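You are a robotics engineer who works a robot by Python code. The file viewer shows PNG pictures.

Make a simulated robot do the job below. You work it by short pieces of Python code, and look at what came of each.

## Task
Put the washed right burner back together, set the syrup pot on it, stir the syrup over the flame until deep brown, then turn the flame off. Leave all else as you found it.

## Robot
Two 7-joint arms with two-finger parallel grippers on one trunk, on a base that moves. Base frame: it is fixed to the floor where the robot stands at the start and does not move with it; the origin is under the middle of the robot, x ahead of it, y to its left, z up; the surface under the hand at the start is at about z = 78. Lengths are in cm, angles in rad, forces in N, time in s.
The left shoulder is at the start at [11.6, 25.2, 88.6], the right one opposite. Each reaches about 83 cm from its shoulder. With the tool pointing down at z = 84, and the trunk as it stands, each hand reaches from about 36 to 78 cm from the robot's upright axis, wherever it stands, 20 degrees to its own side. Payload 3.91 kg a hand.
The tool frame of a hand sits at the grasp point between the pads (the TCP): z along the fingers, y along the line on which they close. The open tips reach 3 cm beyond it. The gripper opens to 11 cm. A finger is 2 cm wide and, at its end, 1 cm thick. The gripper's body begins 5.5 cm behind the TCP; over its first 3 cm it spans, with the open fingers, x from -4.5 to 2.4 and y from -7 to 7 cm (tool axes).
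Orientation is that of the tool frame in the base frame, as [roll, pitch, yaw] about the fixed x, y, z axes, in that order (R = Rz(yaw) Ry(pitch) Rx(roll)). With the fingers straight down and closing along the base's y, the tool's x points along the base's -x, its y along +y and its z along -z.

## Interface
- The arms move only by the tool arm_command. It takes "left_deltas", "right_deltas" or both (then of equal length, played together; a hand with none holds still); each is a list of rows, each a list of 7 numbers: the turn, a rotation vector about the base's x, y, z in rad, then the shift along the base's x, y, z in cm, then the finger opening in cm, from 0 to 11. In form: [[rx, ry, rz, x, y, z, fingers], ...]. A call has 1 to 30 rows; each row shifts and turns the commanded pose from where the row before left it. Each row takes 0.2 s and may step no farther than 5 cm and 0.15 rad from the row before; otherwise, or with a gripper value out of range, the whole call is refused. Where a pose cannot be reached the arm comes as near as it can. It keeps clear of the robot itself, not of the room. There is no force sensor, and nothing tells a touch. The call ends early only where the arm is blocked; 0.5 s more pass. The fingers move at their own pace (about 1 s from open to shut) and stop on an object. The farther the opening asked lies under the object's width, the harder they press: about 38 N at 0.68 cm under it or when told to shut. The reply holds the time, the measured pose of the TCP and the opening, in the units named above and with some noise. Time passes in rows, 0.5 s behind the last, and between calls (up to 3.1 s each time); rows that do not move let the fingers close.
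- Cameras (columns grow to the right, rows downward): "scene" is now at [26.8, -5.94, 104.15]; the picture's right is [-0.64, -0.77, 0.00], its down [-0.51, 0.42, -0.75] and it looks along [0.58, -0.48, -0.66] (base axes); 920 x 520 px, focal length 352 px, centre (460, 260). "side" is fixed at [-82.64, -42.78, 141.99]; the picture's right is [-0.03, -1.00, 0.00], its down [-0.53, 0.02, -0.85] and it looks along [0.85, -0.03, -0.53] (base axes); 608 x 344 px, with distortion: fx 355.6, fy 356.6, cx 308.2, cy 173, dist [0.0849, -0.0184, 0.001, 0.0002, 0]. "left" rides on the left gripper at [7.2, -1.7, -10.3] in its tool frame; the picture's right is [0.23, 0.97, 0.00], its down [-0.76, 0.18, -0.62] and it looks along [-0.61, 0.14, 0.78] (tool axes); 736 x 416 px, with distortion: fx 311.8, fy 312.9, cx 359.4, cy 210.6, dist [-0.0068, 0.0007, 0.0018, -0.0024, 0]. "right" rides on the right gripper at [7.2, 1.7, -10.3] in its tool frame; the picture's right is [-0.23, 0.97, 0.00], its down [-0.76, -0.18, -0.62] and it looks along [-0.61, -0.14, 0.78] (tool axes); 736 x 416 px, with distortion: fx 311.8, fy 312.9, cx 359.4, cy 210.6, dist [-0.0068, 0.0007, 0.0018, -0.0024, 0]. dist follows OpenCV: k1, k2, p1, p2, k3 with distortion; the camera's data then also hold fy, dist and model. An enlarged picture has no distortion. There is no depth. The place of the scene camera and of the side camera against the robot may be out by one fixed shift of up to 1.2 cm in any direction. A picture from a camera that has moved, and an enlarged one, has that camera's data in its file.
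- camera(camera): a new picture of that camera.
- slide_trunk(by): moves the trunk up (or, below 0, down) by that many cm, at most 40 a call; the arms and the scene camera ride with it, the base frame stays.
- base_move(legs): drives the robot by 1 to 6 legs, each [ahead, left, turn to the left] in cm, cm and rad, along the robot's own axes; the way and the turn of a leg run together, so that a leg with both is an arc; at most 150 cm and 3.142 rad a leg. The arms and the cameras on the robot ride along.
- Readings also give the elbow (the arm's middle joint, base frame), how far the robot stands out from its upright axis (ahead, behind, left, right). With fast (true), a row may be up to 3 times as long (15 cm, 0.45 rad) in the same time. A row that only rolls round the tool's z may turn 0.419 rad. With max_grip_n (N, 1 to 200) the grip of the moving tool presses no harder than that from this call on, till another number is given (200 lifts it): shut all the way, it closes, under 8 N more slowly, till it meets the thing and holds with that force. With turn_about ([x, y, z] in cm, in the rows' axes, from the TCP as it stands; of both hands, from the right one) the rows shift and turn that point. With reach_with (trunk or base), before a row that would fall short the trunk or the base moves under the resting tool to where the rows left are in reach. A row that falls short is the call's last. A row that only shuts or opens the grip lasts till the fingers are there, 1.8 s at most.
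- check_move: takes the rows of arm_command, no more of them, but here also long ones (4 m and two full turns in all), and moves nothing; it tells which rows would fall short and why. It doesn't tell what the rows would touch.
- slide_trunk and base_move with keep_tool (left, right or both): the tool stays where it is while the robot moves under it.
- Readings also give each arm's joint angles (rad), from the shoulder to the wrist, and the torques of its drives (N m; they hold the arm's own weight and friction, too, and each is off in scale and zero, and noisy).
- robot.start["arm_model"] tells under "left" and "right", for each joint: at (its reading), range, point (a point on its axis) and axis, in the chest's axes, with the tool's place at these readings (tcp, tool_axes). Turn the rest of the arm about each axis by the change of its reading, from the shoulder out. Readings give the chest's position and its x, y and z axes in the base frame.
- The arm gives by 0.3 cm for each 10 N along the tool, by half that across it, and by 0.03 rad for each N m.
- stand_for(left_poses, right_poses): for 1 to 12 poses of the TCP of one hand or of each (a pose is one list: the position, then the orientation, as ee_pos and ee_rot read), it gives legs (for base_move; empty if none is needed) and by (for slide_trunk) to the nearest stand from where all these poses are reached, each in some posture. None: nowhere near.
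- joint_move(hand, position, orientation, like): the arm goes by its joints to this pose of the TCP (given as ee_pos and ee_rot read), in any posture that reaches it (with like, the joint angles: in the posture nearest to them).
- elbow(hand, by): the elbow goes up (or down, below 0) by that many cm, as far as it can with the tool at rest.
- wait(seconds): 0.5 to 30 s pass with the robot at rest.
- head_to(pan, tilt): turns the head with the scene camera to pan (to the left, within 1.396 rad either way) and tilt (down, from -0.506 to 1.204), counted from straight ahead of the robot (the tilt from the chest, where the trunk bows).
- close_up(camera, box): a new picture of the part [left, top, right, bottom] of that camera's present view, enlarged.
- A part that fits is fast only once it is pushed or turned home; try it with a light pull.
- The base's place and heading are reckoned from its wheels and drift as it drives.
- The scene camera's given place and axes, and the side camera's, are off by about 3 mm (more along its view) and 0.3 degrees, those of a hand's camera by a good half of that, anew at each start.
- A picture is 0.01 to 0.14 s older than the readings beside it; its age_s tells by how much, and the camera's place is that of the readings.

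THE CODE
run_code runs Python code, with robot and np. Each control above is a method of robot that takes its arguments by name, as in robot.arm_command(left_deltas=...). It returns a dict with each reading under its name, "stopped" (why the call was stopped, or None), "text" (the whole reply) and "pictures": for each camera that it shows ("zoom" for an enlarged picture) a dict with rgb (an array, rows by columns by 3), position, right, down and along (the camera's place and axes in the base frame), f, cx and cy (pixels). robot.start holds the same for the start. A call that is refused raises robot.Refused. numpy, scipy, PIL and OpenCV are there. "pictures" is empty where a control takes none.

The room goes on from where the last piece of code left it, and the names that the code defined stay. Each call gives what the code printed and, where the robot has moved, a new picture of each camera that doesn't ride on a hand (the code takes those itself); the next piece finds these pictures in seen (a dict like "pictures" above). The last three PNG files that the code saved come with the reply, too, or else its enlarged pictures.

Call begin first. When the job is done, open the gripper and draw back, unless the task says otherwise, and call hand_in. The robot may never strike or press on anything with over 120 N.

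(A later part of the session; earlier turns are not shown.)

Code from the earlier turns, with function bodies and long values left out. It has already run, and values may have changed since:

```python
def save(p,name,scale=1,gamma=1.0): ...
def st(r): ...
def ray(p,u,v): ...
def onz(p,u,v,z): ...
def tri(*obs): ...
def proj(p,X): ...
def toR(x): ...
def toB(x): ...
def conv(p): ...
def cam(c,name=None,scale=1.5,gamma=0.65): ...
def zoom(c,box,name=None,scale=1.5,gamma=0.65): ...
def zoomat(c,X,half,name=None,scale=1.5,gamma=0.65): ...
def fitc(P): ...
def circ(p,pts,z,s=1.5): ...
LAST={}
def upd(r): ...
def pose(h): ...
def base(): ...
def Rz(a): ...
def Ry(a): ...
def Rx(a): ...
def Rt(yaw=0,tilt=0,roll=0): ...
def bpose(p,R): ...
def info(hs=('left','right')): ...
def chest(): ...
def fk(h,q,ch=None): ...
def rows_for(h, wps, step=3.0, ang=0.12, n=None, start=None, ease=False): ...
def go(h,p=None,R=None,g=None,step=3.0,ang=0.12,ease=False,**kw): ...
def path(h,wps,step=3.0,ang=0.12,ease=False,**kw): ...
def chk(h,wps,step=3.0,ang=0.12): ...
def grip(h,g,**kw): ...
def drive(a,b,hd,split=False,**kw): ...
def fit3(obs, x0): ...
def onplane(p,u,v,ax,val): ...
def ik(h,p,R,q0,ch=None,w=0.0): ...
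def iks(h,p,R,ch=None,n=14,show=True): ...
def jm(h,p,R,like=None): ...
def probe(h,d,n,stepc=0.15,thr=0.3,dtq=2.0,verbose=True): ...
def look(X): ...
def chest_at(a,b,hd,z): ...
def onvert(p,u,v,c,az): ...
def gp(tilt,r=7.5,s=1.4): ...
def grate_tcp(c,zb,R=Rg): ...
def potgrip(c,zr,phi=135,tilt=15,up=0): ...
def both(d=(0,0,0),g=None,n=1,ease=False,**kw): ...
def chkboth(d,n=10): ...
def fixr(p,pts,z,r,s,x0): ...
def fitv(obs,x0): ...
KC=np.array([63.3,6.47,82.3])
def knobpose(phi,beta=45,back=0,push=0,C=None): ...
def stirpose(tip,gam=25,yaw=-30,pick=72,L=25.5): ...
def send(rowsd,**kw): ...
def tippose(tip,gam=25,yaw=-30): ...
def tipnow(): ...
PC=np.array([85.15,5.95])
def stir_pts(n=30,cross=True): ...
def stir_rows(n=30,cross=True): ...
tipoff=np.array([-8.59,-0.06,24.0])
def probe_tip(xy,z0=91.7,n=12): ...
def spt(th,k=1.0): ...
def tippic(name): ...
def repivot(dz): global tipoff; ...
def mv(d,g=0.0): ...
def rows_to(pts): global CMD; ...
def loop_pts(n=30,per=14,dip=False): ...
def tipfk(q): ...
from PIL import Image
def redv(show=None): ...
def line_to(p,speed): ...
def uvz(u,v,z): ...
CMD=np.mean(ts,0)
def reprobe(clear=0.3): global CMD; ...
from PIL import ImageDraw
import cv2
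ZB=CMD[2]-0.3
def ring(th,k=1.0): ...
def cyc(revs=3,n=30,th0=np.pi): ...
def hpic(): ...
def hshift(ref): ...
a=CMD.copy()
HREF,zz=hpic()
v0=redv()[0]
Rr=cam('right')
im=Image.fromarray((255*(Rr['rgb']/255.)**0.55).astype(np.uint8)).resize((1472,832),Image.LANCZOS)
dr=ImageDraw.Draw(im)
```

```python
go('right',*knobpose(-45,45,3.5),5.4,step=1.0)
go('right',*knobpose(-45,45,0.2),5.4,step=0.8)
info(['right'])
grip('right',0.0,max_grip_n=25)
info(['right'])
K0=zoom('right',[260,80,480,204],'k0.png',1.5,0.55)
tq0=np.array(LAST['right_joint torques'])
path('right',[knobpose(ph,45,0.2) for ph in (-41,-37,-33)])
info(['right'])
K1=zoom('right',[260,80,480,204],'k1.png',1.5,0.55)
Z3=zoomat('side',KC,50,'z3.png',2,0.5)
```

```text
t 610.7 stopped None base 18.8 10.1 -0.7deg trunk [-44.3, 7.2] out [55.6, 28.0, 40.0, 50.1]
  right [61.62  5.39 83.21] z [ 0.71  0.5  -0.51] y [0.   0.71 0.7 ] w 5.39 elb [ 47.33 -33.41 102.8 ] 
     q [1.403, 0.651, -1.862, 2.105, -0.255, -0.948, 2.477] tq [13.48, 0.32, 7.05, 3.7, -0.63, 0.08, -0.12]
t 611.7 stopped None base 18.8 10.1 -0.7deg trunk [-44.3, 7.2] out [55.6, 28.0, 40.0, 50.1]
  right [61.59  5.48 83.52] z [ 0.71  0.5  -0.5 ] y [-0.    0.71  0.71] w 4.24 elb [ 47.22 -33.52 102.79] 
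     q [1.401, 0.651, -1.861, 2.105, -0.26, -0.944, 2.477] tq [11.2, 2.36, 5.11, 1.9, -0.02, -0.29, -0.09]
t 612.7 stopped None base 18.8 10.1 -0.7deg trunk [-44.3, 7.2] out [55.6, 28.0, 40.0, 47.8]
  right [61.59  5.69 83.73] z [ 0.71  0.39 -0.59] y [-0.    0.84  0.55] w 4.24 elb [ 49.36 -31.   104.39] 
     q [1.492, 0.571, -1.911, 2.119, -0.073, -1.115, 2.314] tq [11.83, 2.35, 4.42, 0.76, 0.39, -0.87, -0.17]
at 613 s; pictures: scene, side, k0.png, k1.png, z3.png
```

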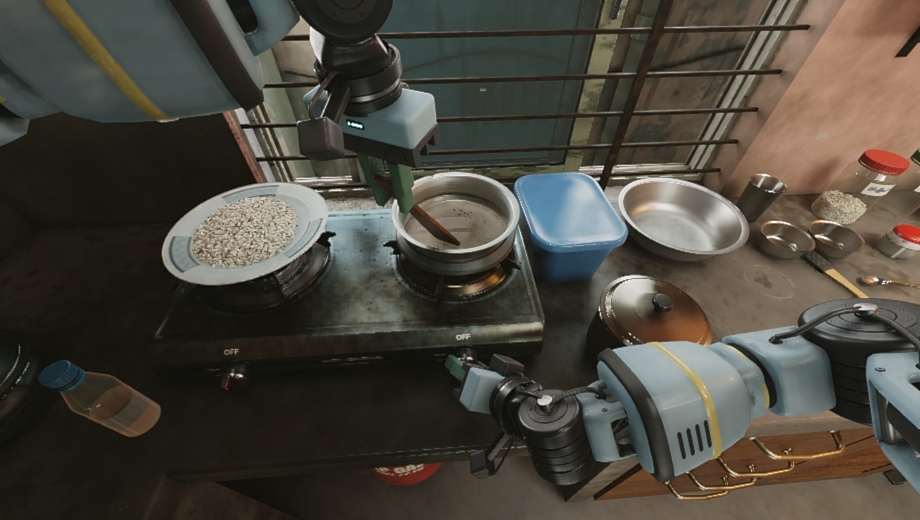

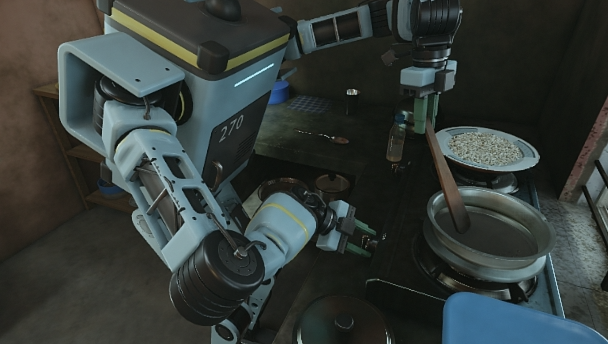

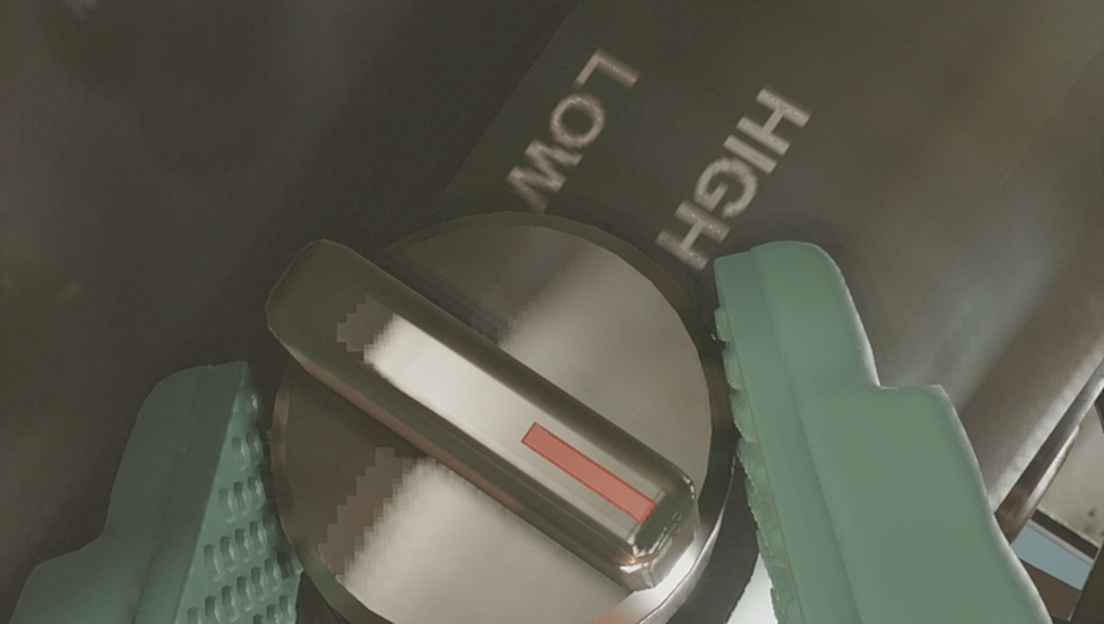

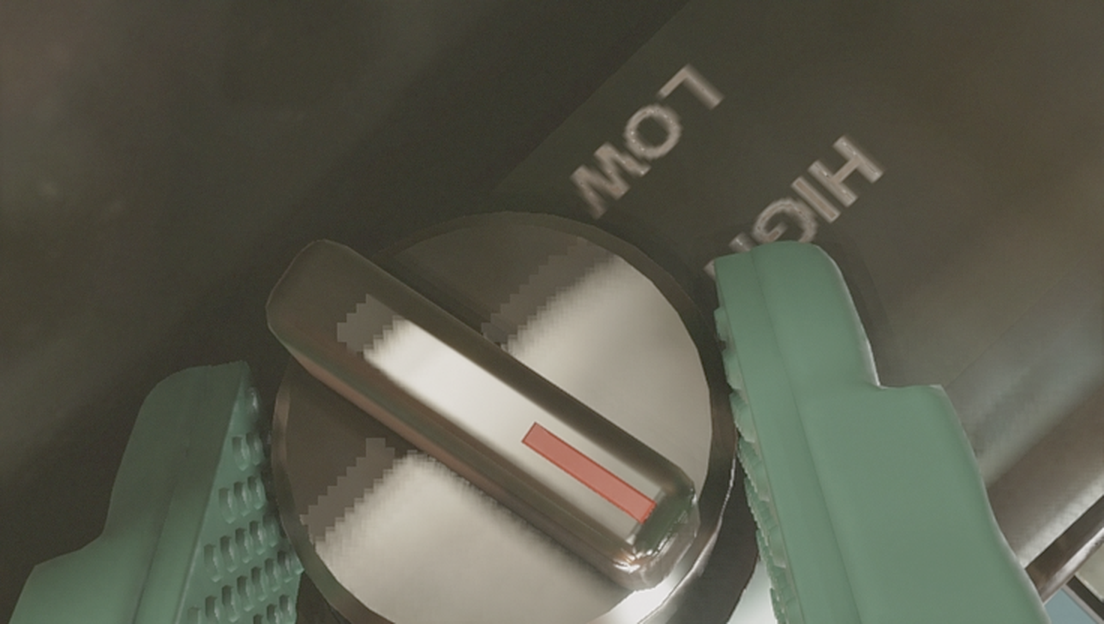

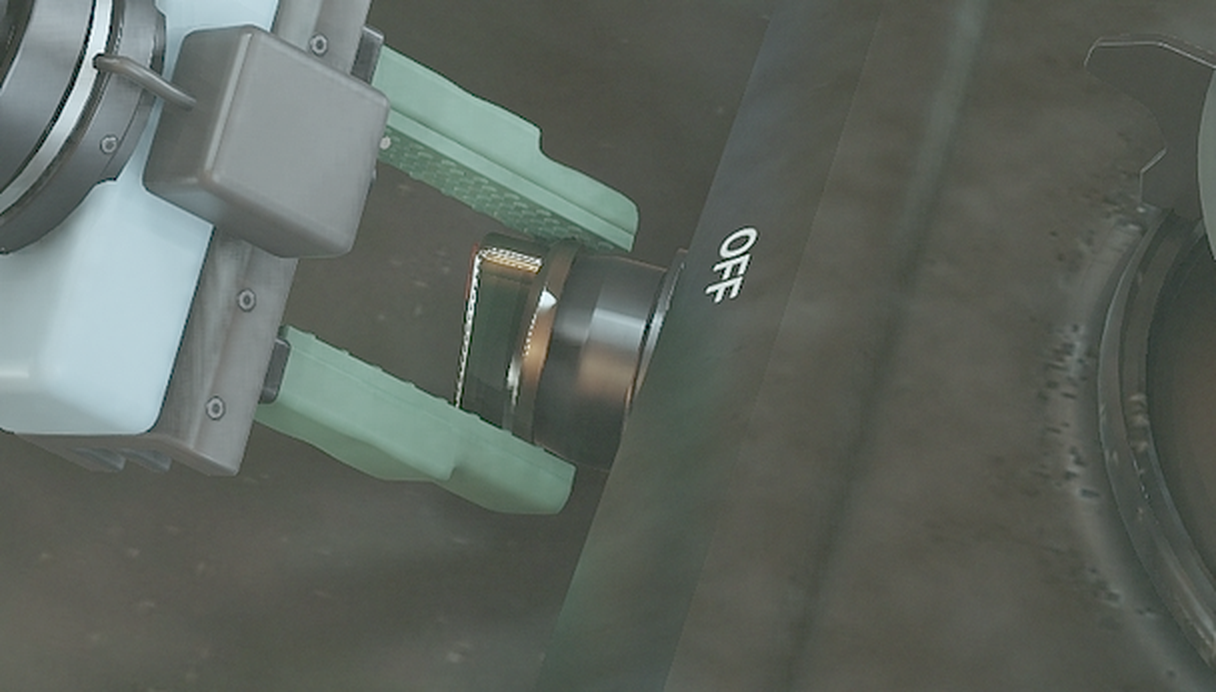

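```python
def pivot_adj(dz):
    global CMD
    old=tipoff.copy(); repivot(dz); CMD=CMD+Rt(-30,7.5)@(tipoff-old)
pivot_adj(0.25); ZB=91.03
print(CMD, ring(np.pi))
PHI=[-33.0]; KOFF=np.zeros(3)
def knob_rows(ph1,stepdeg=6.5,dC=None):
    ph0=PHI[0]; n=max(1,int(np.ceil(abs(ph1-ph0)/stepdeg)))
    wps=[]
    for i in range(1,n+1):
        p,R=knobpose(ph0+(ph1-ph0)*i/n,45,0.2)
        if dC is not None: p=p+np.array(dC)*min(1,i/2)
        wps.append((p,R))
    rows,_=rows_for('right',wps,n=1,start=knobpose(ph0,45,0.2)); PHI[0]=ph1
    return rows
def knob_state():
    p,R=pose('right'); ph=np.degrees(np.arctan2(-R[2,1],R[1,1]))
    return round(ph,1), np.round(p-knobpose(ph,45,0.2)[0],2), np.round(LAST['right_joint torques'],1)
send({'right':knob_rows(0,dC=[0,0,0.3])}); print(LAST['t'] if 't' in LAST else '',knob_state())
send({'right':knob_rows(45)}); print(knob_state())
info(['right'])
Rr=cam('right','r0.png',2,0.6)
Z2=zoomat('scene',np.r_[PC-np.array([4,0]),89],75,'z2.png',1.2,0.7)
Z3=zoomat('side',np.r_[PC,89],80,'z3.png',2,0.6)
```

```text
pivot 1.0216462021718893 [-11.53  -0.06  22.73]
[82.71  7.36 91.55] [82.38  7.55 91.39]
614.4 (np.float64(0.0), array([-0.19,  0.15,  0.14]), array([16. ,  1.4,  6.1,  0.6, -0.3, -1.6, -0.1]))
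(np.float64(44.9), array([-0.15,  0.06,  0.17]), array([15.5, -0.7,  5.6, -0.9, -0.1, -2.2,  0.1]))
t 616.2 stopped None base 18.8 10.1 -0.7deg trunk [-44.3, 7.2] out [55.6, 28.0, 40.0, 31.2]
  right [61.59  7.63 83.57] z [ 0.71 -0.5  -0.51] y [-0.01  0.71 -0.71] w 4.24 elb [ 54.79  -9.53 107.25] 
     q [1.651, -0.103, -2.1, 1.651, 0.618, -2.0, 1.573] tq [15.53, -0.69, 5.63, -0.9, -0.1, -2.18, 0.09]
at 617 s; pictures: scene, side, r0.png, z2.png, z3.png
```

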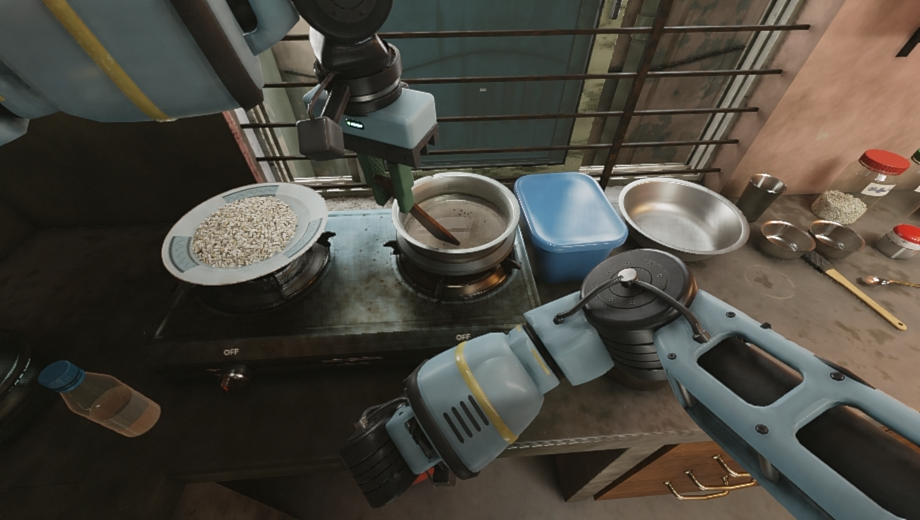

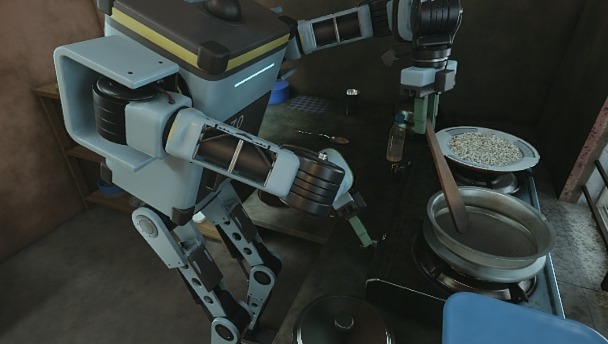

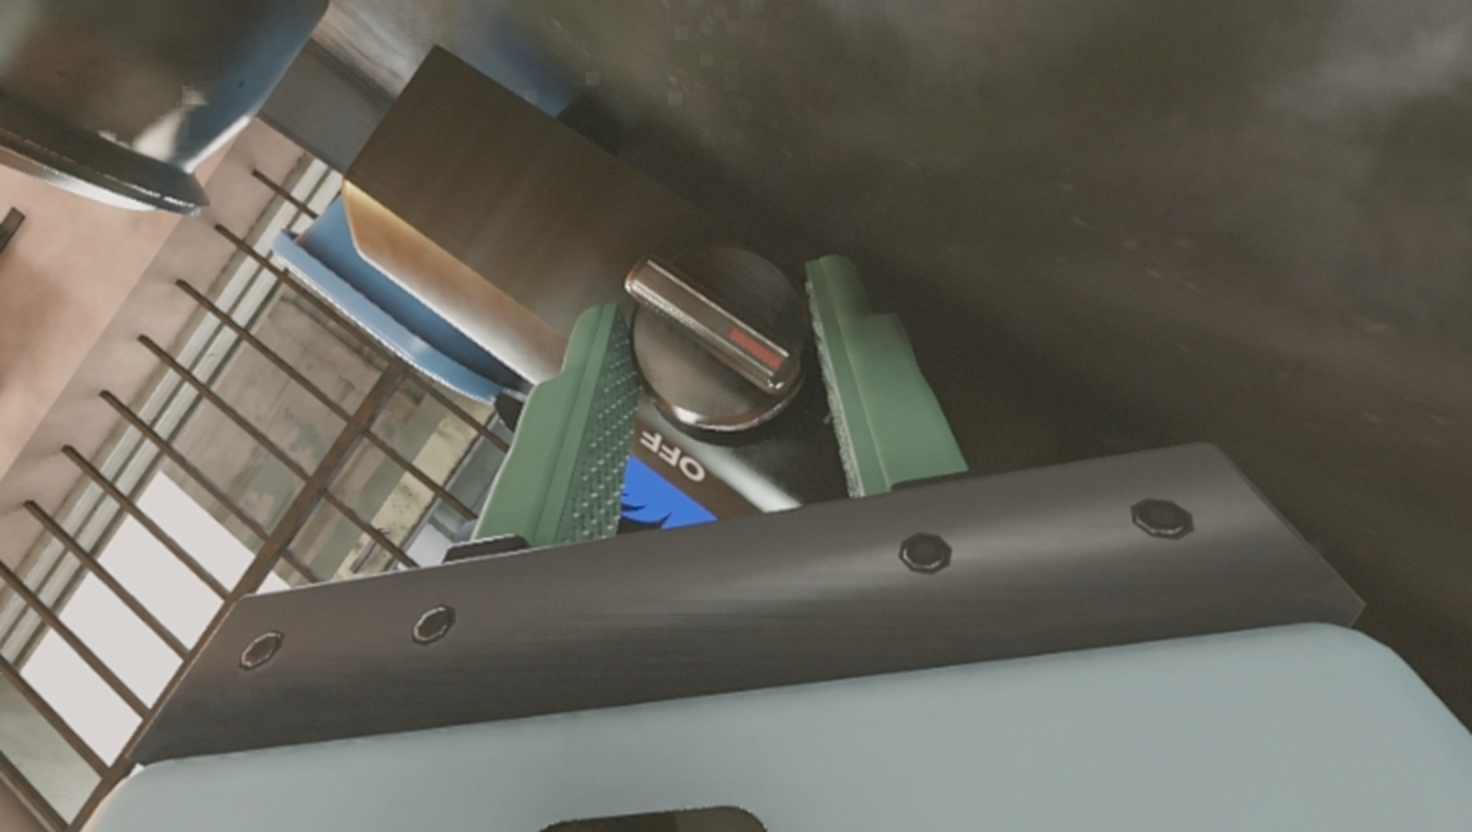

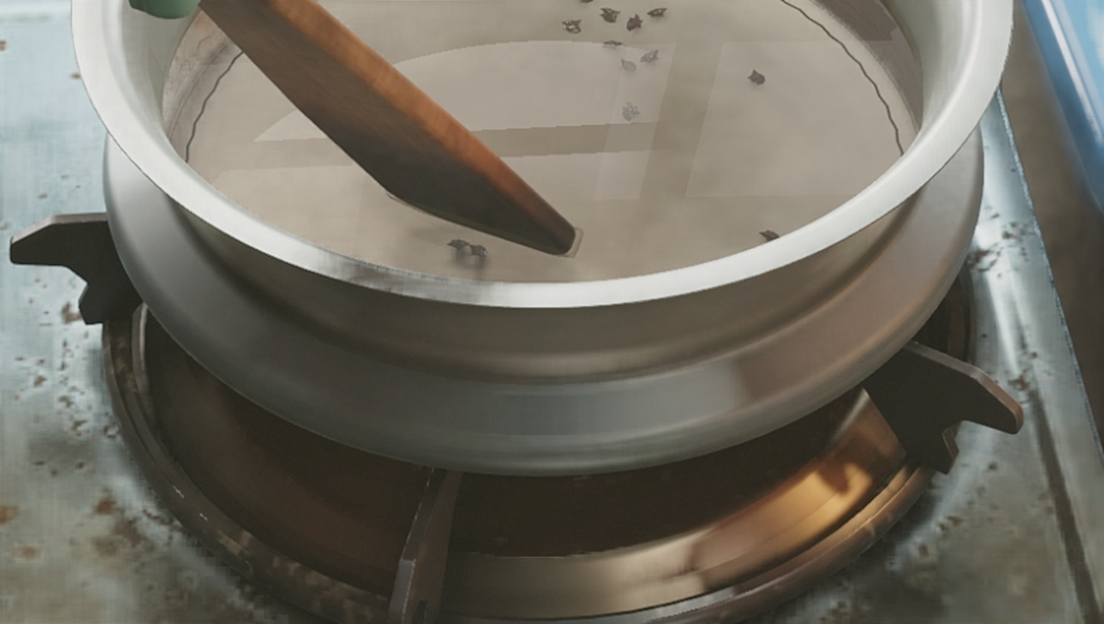

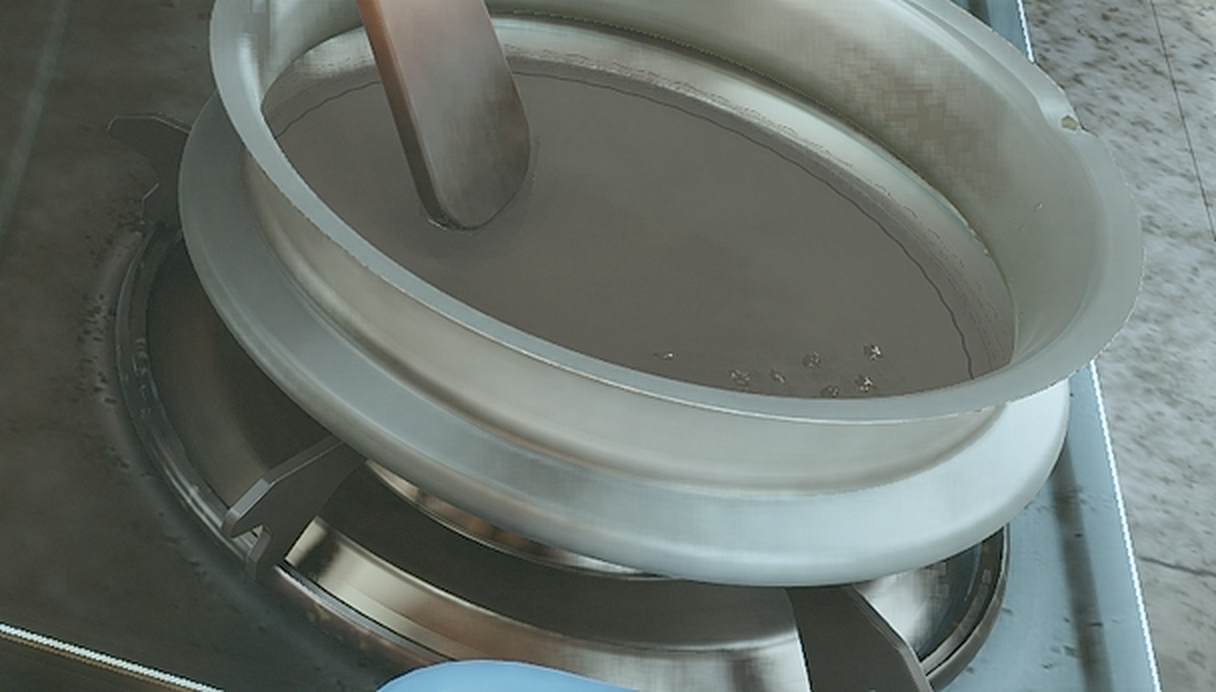

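```python
T_ON=616.0
LOG=[]; SHOTS=[]
def patch(P,pts,r=3):
    out=[]
    for X in pts:
        u,v=np.round(proj(P,X)[0]).astype(int)
        out.append(np.median(P['rgb'][max(0,v-r):v+r+1,max(0,u-r):u+r+1].reshape(-1,3),0))
    return np.mean(out,0)
def monitor(tag=''):
    t=LAST['t']
    Lz=zoom('left',[200,110,460,257]); Sz=zoom('scene',[385,166,525,245]); Dz=zoom('side',[420,175,560,254])
    cl=patch(Lz,[uvz(0,-5,91.8),uvz(2,-5.5,91.8)],6)
    cs=patch(Sz,[np.r_[PC+[1.5,-4.5],91.8],np.r_[PC+[3,1],91.8]],8)
    cd=patch(Dz,[np.r_[PC+[3,2],91.8],np.r_[PC+[0,4],91.8]],6)
    hs=hshift(HREF)
    print('t %.0f (+%.0f) left %s scene %s side %s pivot %.2f/%.2f tip %s'%(t,t-T_ON,cl.round(),cs.round(),cd.round(),hs[0],hs[1],np.round(tipnow()-CMD,2)),tag)
    LOG.append((t,cl,cs,cd)); SHOTS.append((t,Lz['rgb'],Sz['rgb'],Dz['rgb']))
    return cl,cs,cd
def sheet(idx,name='m.png',gamma=0.8):
    rows=[]
    for i in idx:
        t,*ims=SHOTS[i]; row=[]
        for a in ims:
            im=Image.fromarray((255*(a/255.)**gamma).astype(np.uint8)).resize((520,294),Image.LANCZOS)
            ImageDraw.Draw(im).text((5,5),'+%.0f s'%(t-T_ON),fill=(255,0,0),font_size=22); row.append(np.array(im))
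        rows.append(np.hstack(row))
    Image.fromarray(np.vstack(rows)).save(name)
def stir(n=1,revs=2):
    for i in range(n):
        r=send({'left':rows_to(cyc(revs))}); monitor()
        if r.get('bad'): return False
    return True
stir(2)
sheet([-2,-1])
F0=zoom('right',[290,205,390,262],'f0.png',1.0,0.7)
```

```text
t 623 (+7) left [34. 46. 34.] scene [125. 115. 100.] side [56. 60. 54.] pivot 1.41/0.65 tip [-0.04  0.13  0.05] 
t 629 (+13) left [32. 44. 32.] scene [120.  94.  67.] side [52. 46. 34.] pivot 3.48/0.65 tip [-0.02  0.22  0.07]
at 630 s; pictures: scene, side, m.png, f0.png
```

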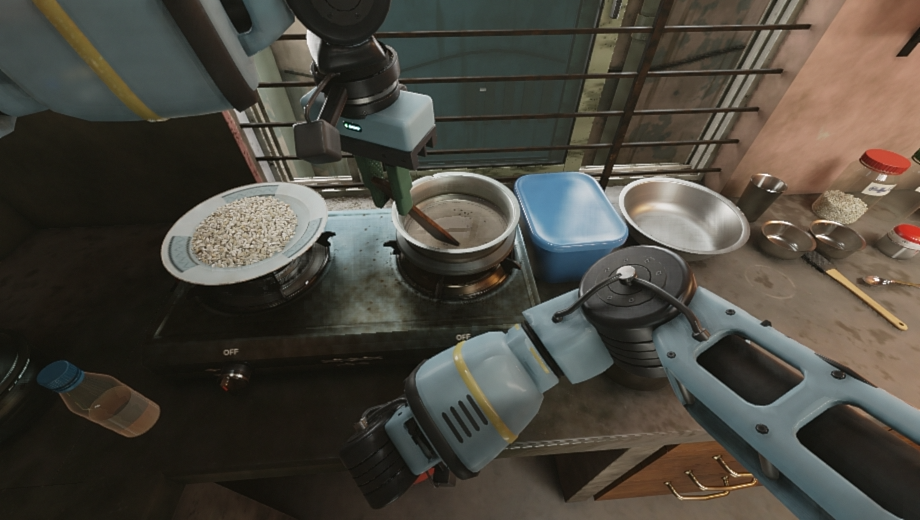

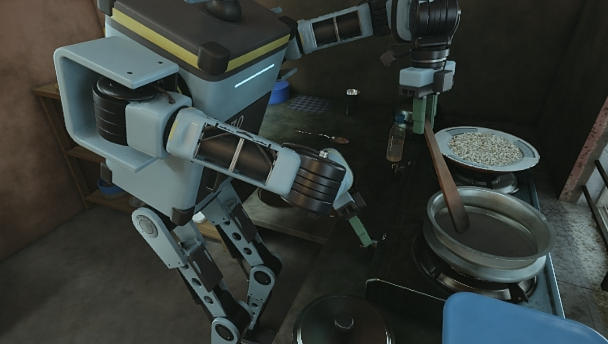

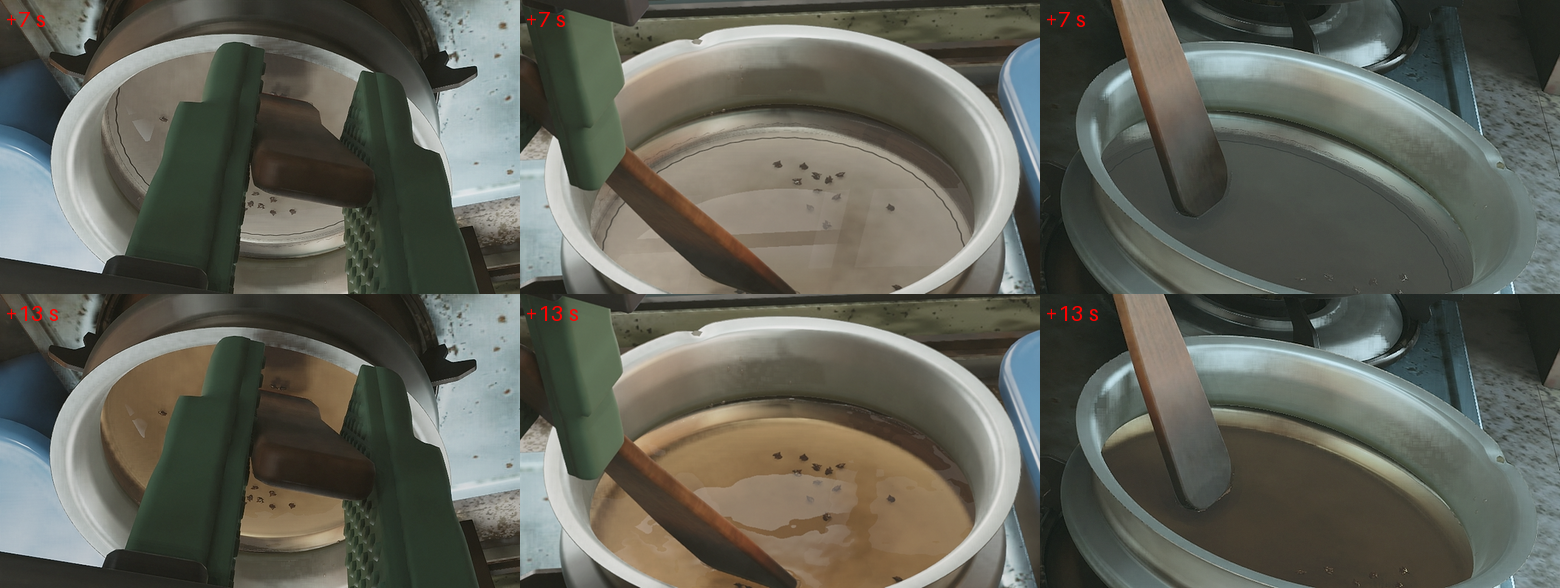

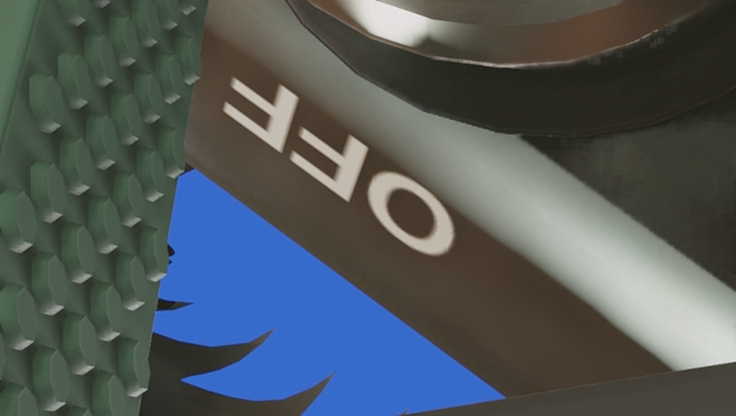

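```python
def redv2():
    z=conv(robot.close_up(camera='left',box=[310,145,390,190])['pictures']['zoom'])
    im=z['rgb'].astype(float); H,W=im.shape[:2]; sc=W/80.
    xs=np.arange(int((335-310)*sc),int((352-310)*sc)); s=(im[...,0]-im[...,1])/(im.sum(2)+30); prof=np.zeros(H-40)
    for x in xs:
        o=int(round((x-xs.mean())*0.19)); prof+=s[20+o:H-20+o,x]
    from scipy.ndimage import gaussian_filter1d as gf
    d=gf(prof,1.5)-gf(prof,12); i=d.argmax()
    return 145+(i+20)/sc, d.max()/len(xs), z
def monitor(tag=''):
    t=LAST['t']
    Sz=zoom('scene',[380,175,530,260]); Lz=zoom('left',[200,110,460,257]); Dz=zoom('side',[420,180,560,259])
    cl=np.median(Lz['rgb'][150:200,175:215].reshape(-1,3),0)
    cs=patch(Sz,[np.r_[PC+[1.5,-4.5],91.8],np.r_[PC+[3,1],91.8]],8)
    cd=patch(Dz,[np.r_[PC+[3,2],91.8],np.r_[PC+[0,4],91.8]],6)
    v,c,z=redv2()
    print('t %.0f (+%.0f) left %s scene %s side %s edge %.2f/%.2f tip %s'%(t,t-T_ON,cl.round(),cs.round(),cd.round(),v,c,np.round(tipnow()-CMD,2)),tag)
    LOG.append((t,cl,cs,cd)); SHOTS.append((t,Lz['rgb'],Sz['rgb'],Dz['rgb'])); save(z,'e.png',1.0,0.5)
    return cl,cs,cd
print('before',redv2()[:2],'was about',120+2*(139.18-120))
stir(2)
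sheet([-2,-1])
Z2=zoomat('scene',CMD,26,'z2.png',1.0,0.6)
```

```text
before (np.float64(160.0), np.float64(0.10638072659852607)) was about 158.36
t 636 (+20) left [89. 68. 44.] scene [121.  96.  68.] side [51. 46. 34.] edge 160.00/0.08 tip [-0.01  0.19  0.06] 
t 643 (+27) left [86. 80. 69.] scene [122. 112.  98.] side [50. 52. 44.] edge 160.11/0.10 tip [-0.02  0.15  0.04]
at 643 s; pictures: scene, side, e.png, m.png, z2.png
```

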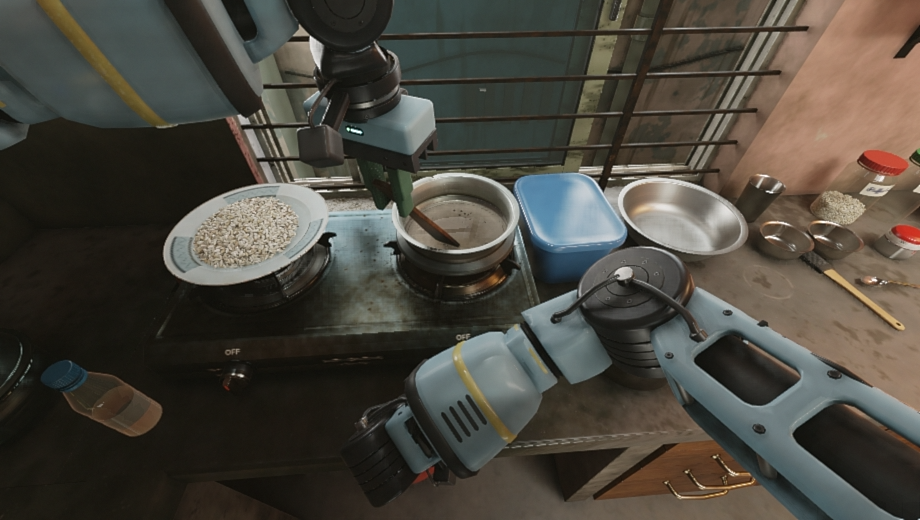

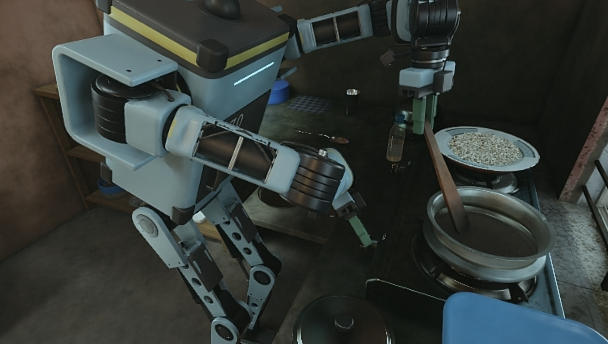

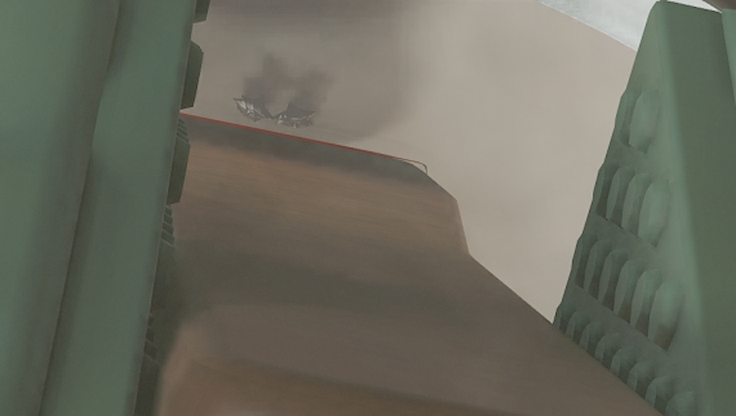

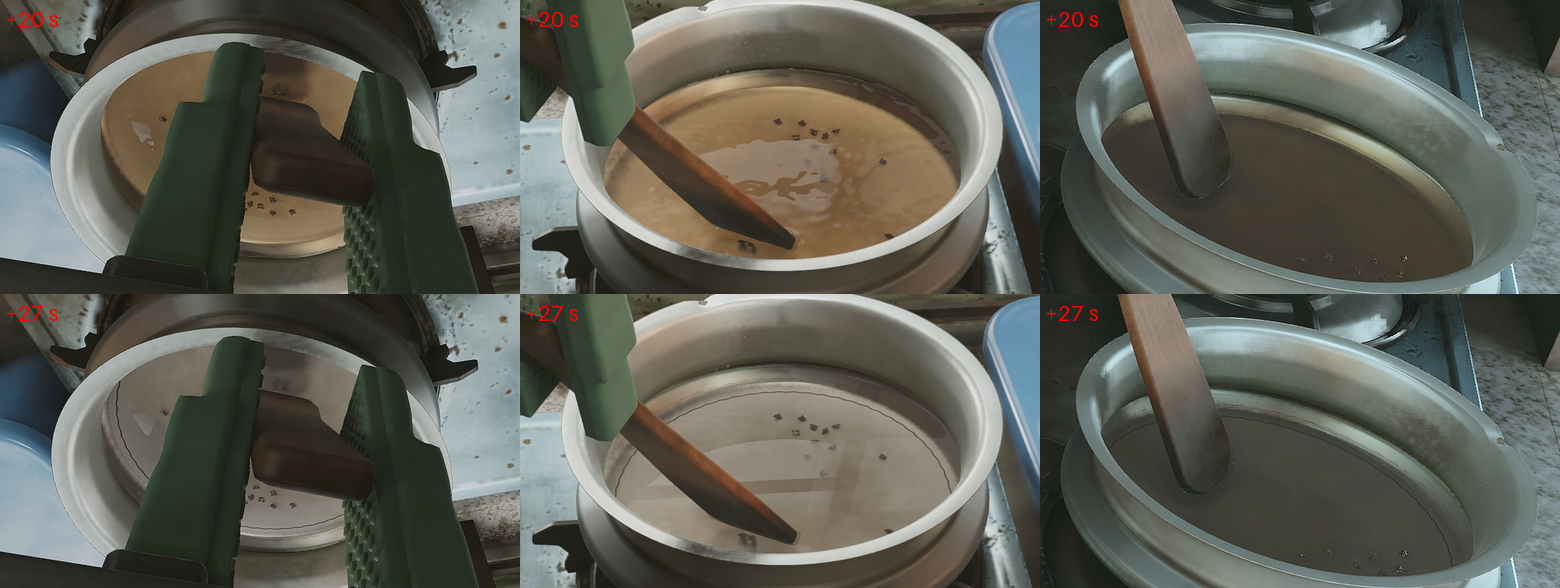

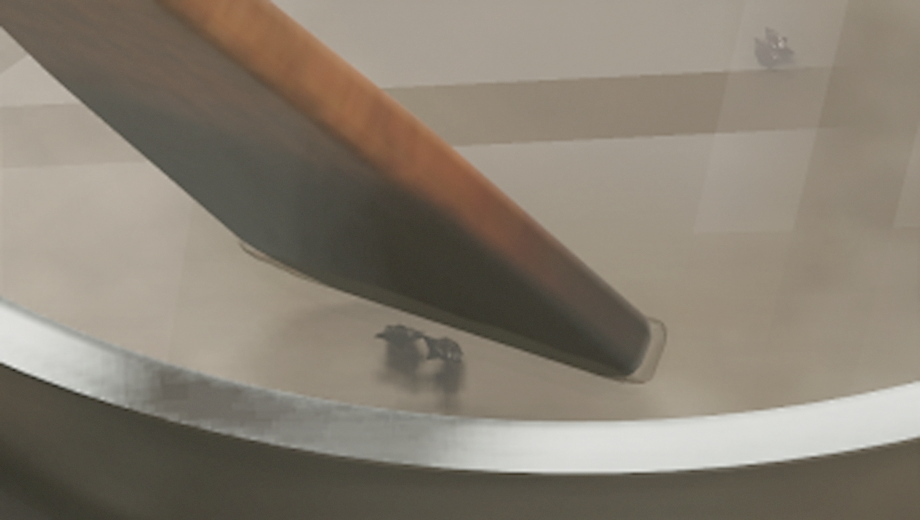

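```python
pivot_adj(0.09)
stir(3)
sheet([-3,-2,-1])
```

```text
pivot 0.3581530624446198 [-11.67  -0.06  22.66]
t 649 (+33) left [85. 64. 41.] scene [120.  94.  67.] side [54. 58. 52.] edge 160.11/0.10 tip [ 0.14  0.14 -0.02] 
t 656 (+40) left [84. 63. 40.] scene [120.  95.  67.] side [50. 44. 34.] edge 160.65/0.07 tip [-0.01  0.13  0.22] 
t 663 (+47) left [91. 69. 45.] scene [126. 100.  71.] side [54. 48. 36.] edge 160.65/0.07 tip [ 0.09 -0.01  0.08]
at 663 s; pictures: scene, side, e.png, m.png
```

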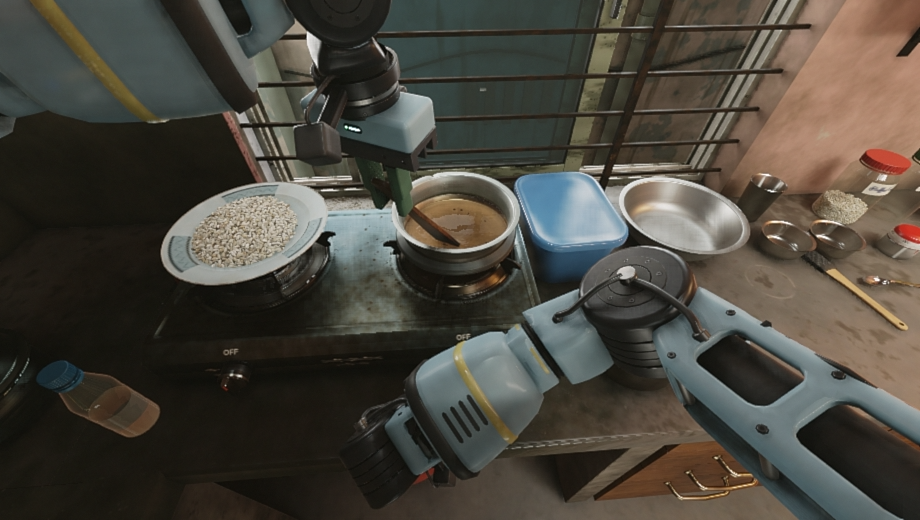

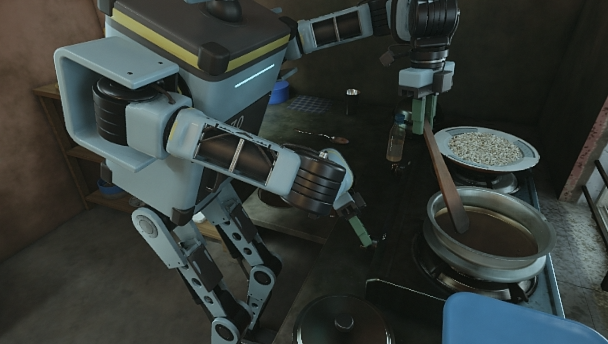

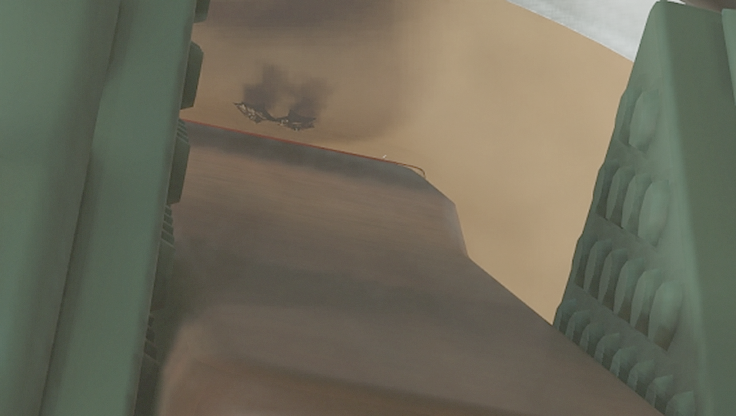

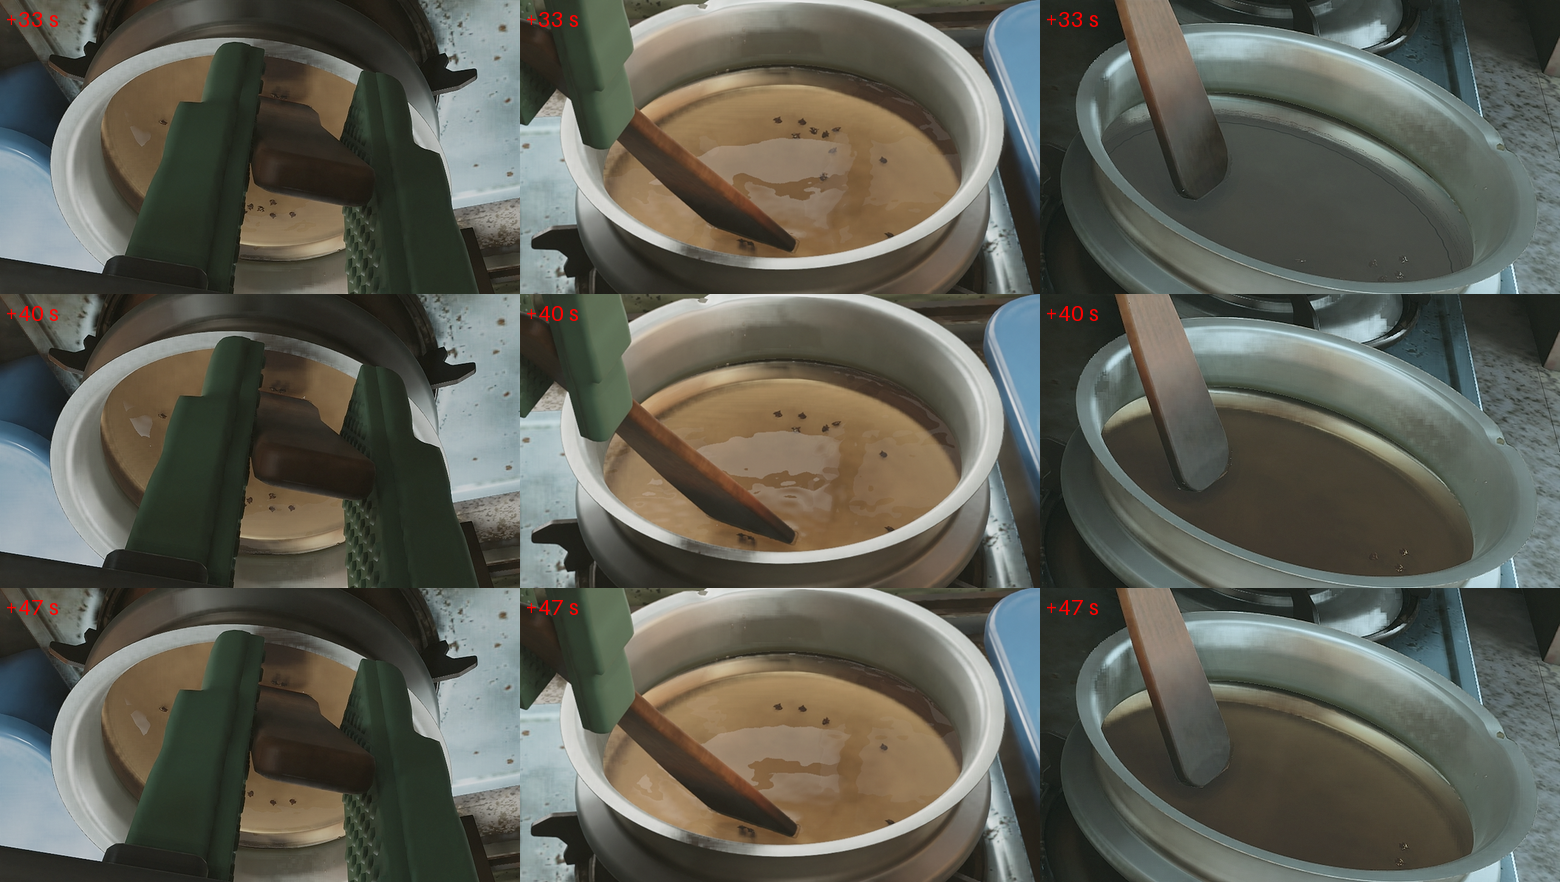

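```python
def stir_until(n,cond):
    for i in range(n):
        r=send({'left':rows_to(cyc(2))}); cl,cs,cd=monitor()
        if r.get('bad') or cond(cl,cs,cd): return i+1
    return n
def changed(cl,cs,cd):
    amber=abs(cs[2]/cs[0]-0.56)<0.03 and abs(cs[1]/cs[0]-0.79)<0.02
    grey=abs(cs[2]/cs[0]-0.80)<0.03
    return not(amber or grey) or cs[0]<112 or cs[0]>135
k=stir_until(6,changed)
sheet([-3,-2,-1])
```

```text
t 670 (+54) left [86. 79. 68.] scene [126. 115. 100.] side [50. 50. 44.] edge 163.59/0.08 tip [ 0.05  0.1  -0.06] 
t 676 (+60) left [88. 81. 69.] scene [121.  96.  68.] side [54. 58. 52.] edge 163.59/0.08 tip [ 0.02 -0.01  0.08] 
t 683 (+67) left [104.  96.  83.] scene [124. 114.  98.] side [59. 64. 56.] edge 163.59/0.08 tip [ 0.02  0.09 -0.04] 
t 689 (+73) left [101.  92.  80.] scene [124.  99.  72.] side [53. 54. 46.] edge 163.59/0.08 tip [ 0.12 -0.02  0.08] 
t 696 (+80) left [90. 82. 70.] scene [122.  98.  70.] side [54. 58. 52.] edge 163.59/0.07 tip [ 0.09 -0.06  0.22] 
t 702 (+86) left [100.  77.  51.] scene [133. 105.  78.] side [52. 46. 36.] edge 163.48/0.04 tip [0.03 0.01 0.01]
at 703 s; pictures: scene, side, e.png, m.png
```

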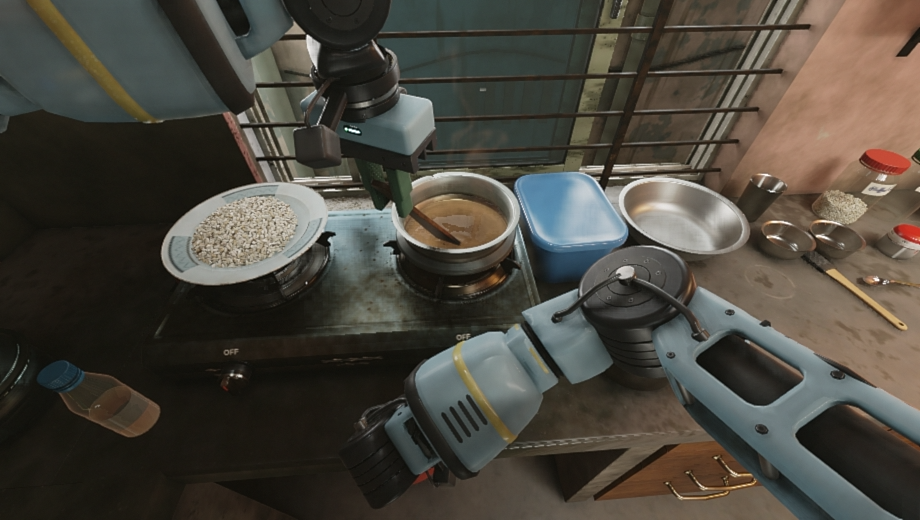

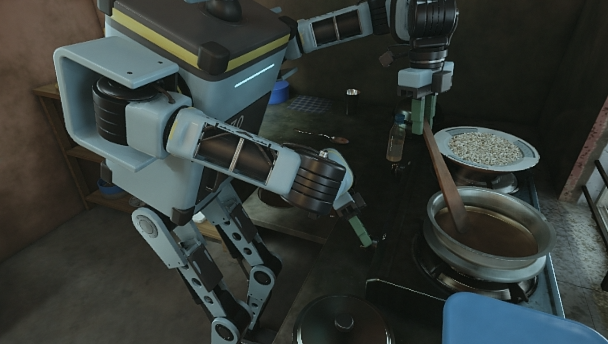

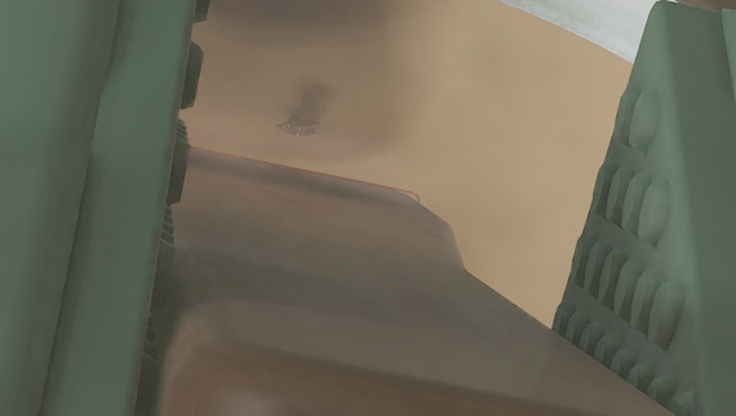

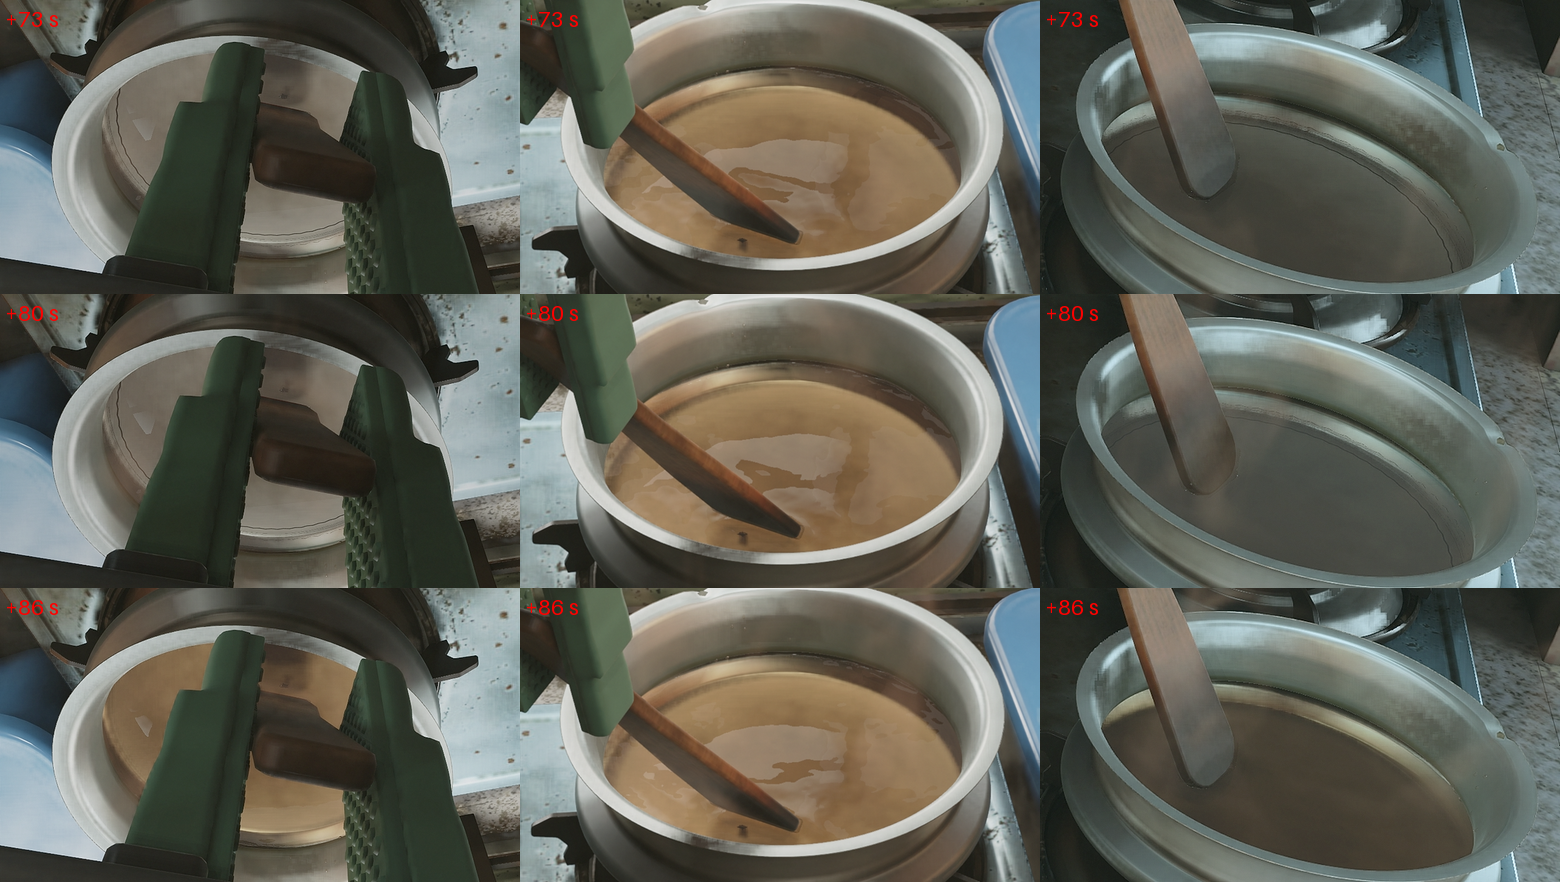

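```python
pivot_adj(0.19); ZB=91.08
def changed(cl,cs,cd):
    amber=abs(cs[2]/cs[0]-0.57)<0.04 and abs(cs[1]/cs[0]-0.795)<0.025
    grey=abs(cs[2]/cs[0]-0.80)<0.04
    return not(amber or grey) or cs[0]<112 or cs[0]>145
k=stir_until(6,changed)
sheet([-3,-2,-1])
```

```text
pivot 0.7492726408277582 [-11.97  -0.06  22.51]
t 709 (+93) left [111.  87.  60.] scene [125.  99.  72.] side [60. 60. 50.] edge 163.48/0.07 tip [ 0.08 -0.06  0.22] 
t 716 (+100) left [112.  97.  82.] scene [129. 111.  94.] side [68. 68. 60.] edge 163.48/0.06 tip [0.15 0.08 0.23]
at 716 s; pictures: scene, side, e.png, m.png
```

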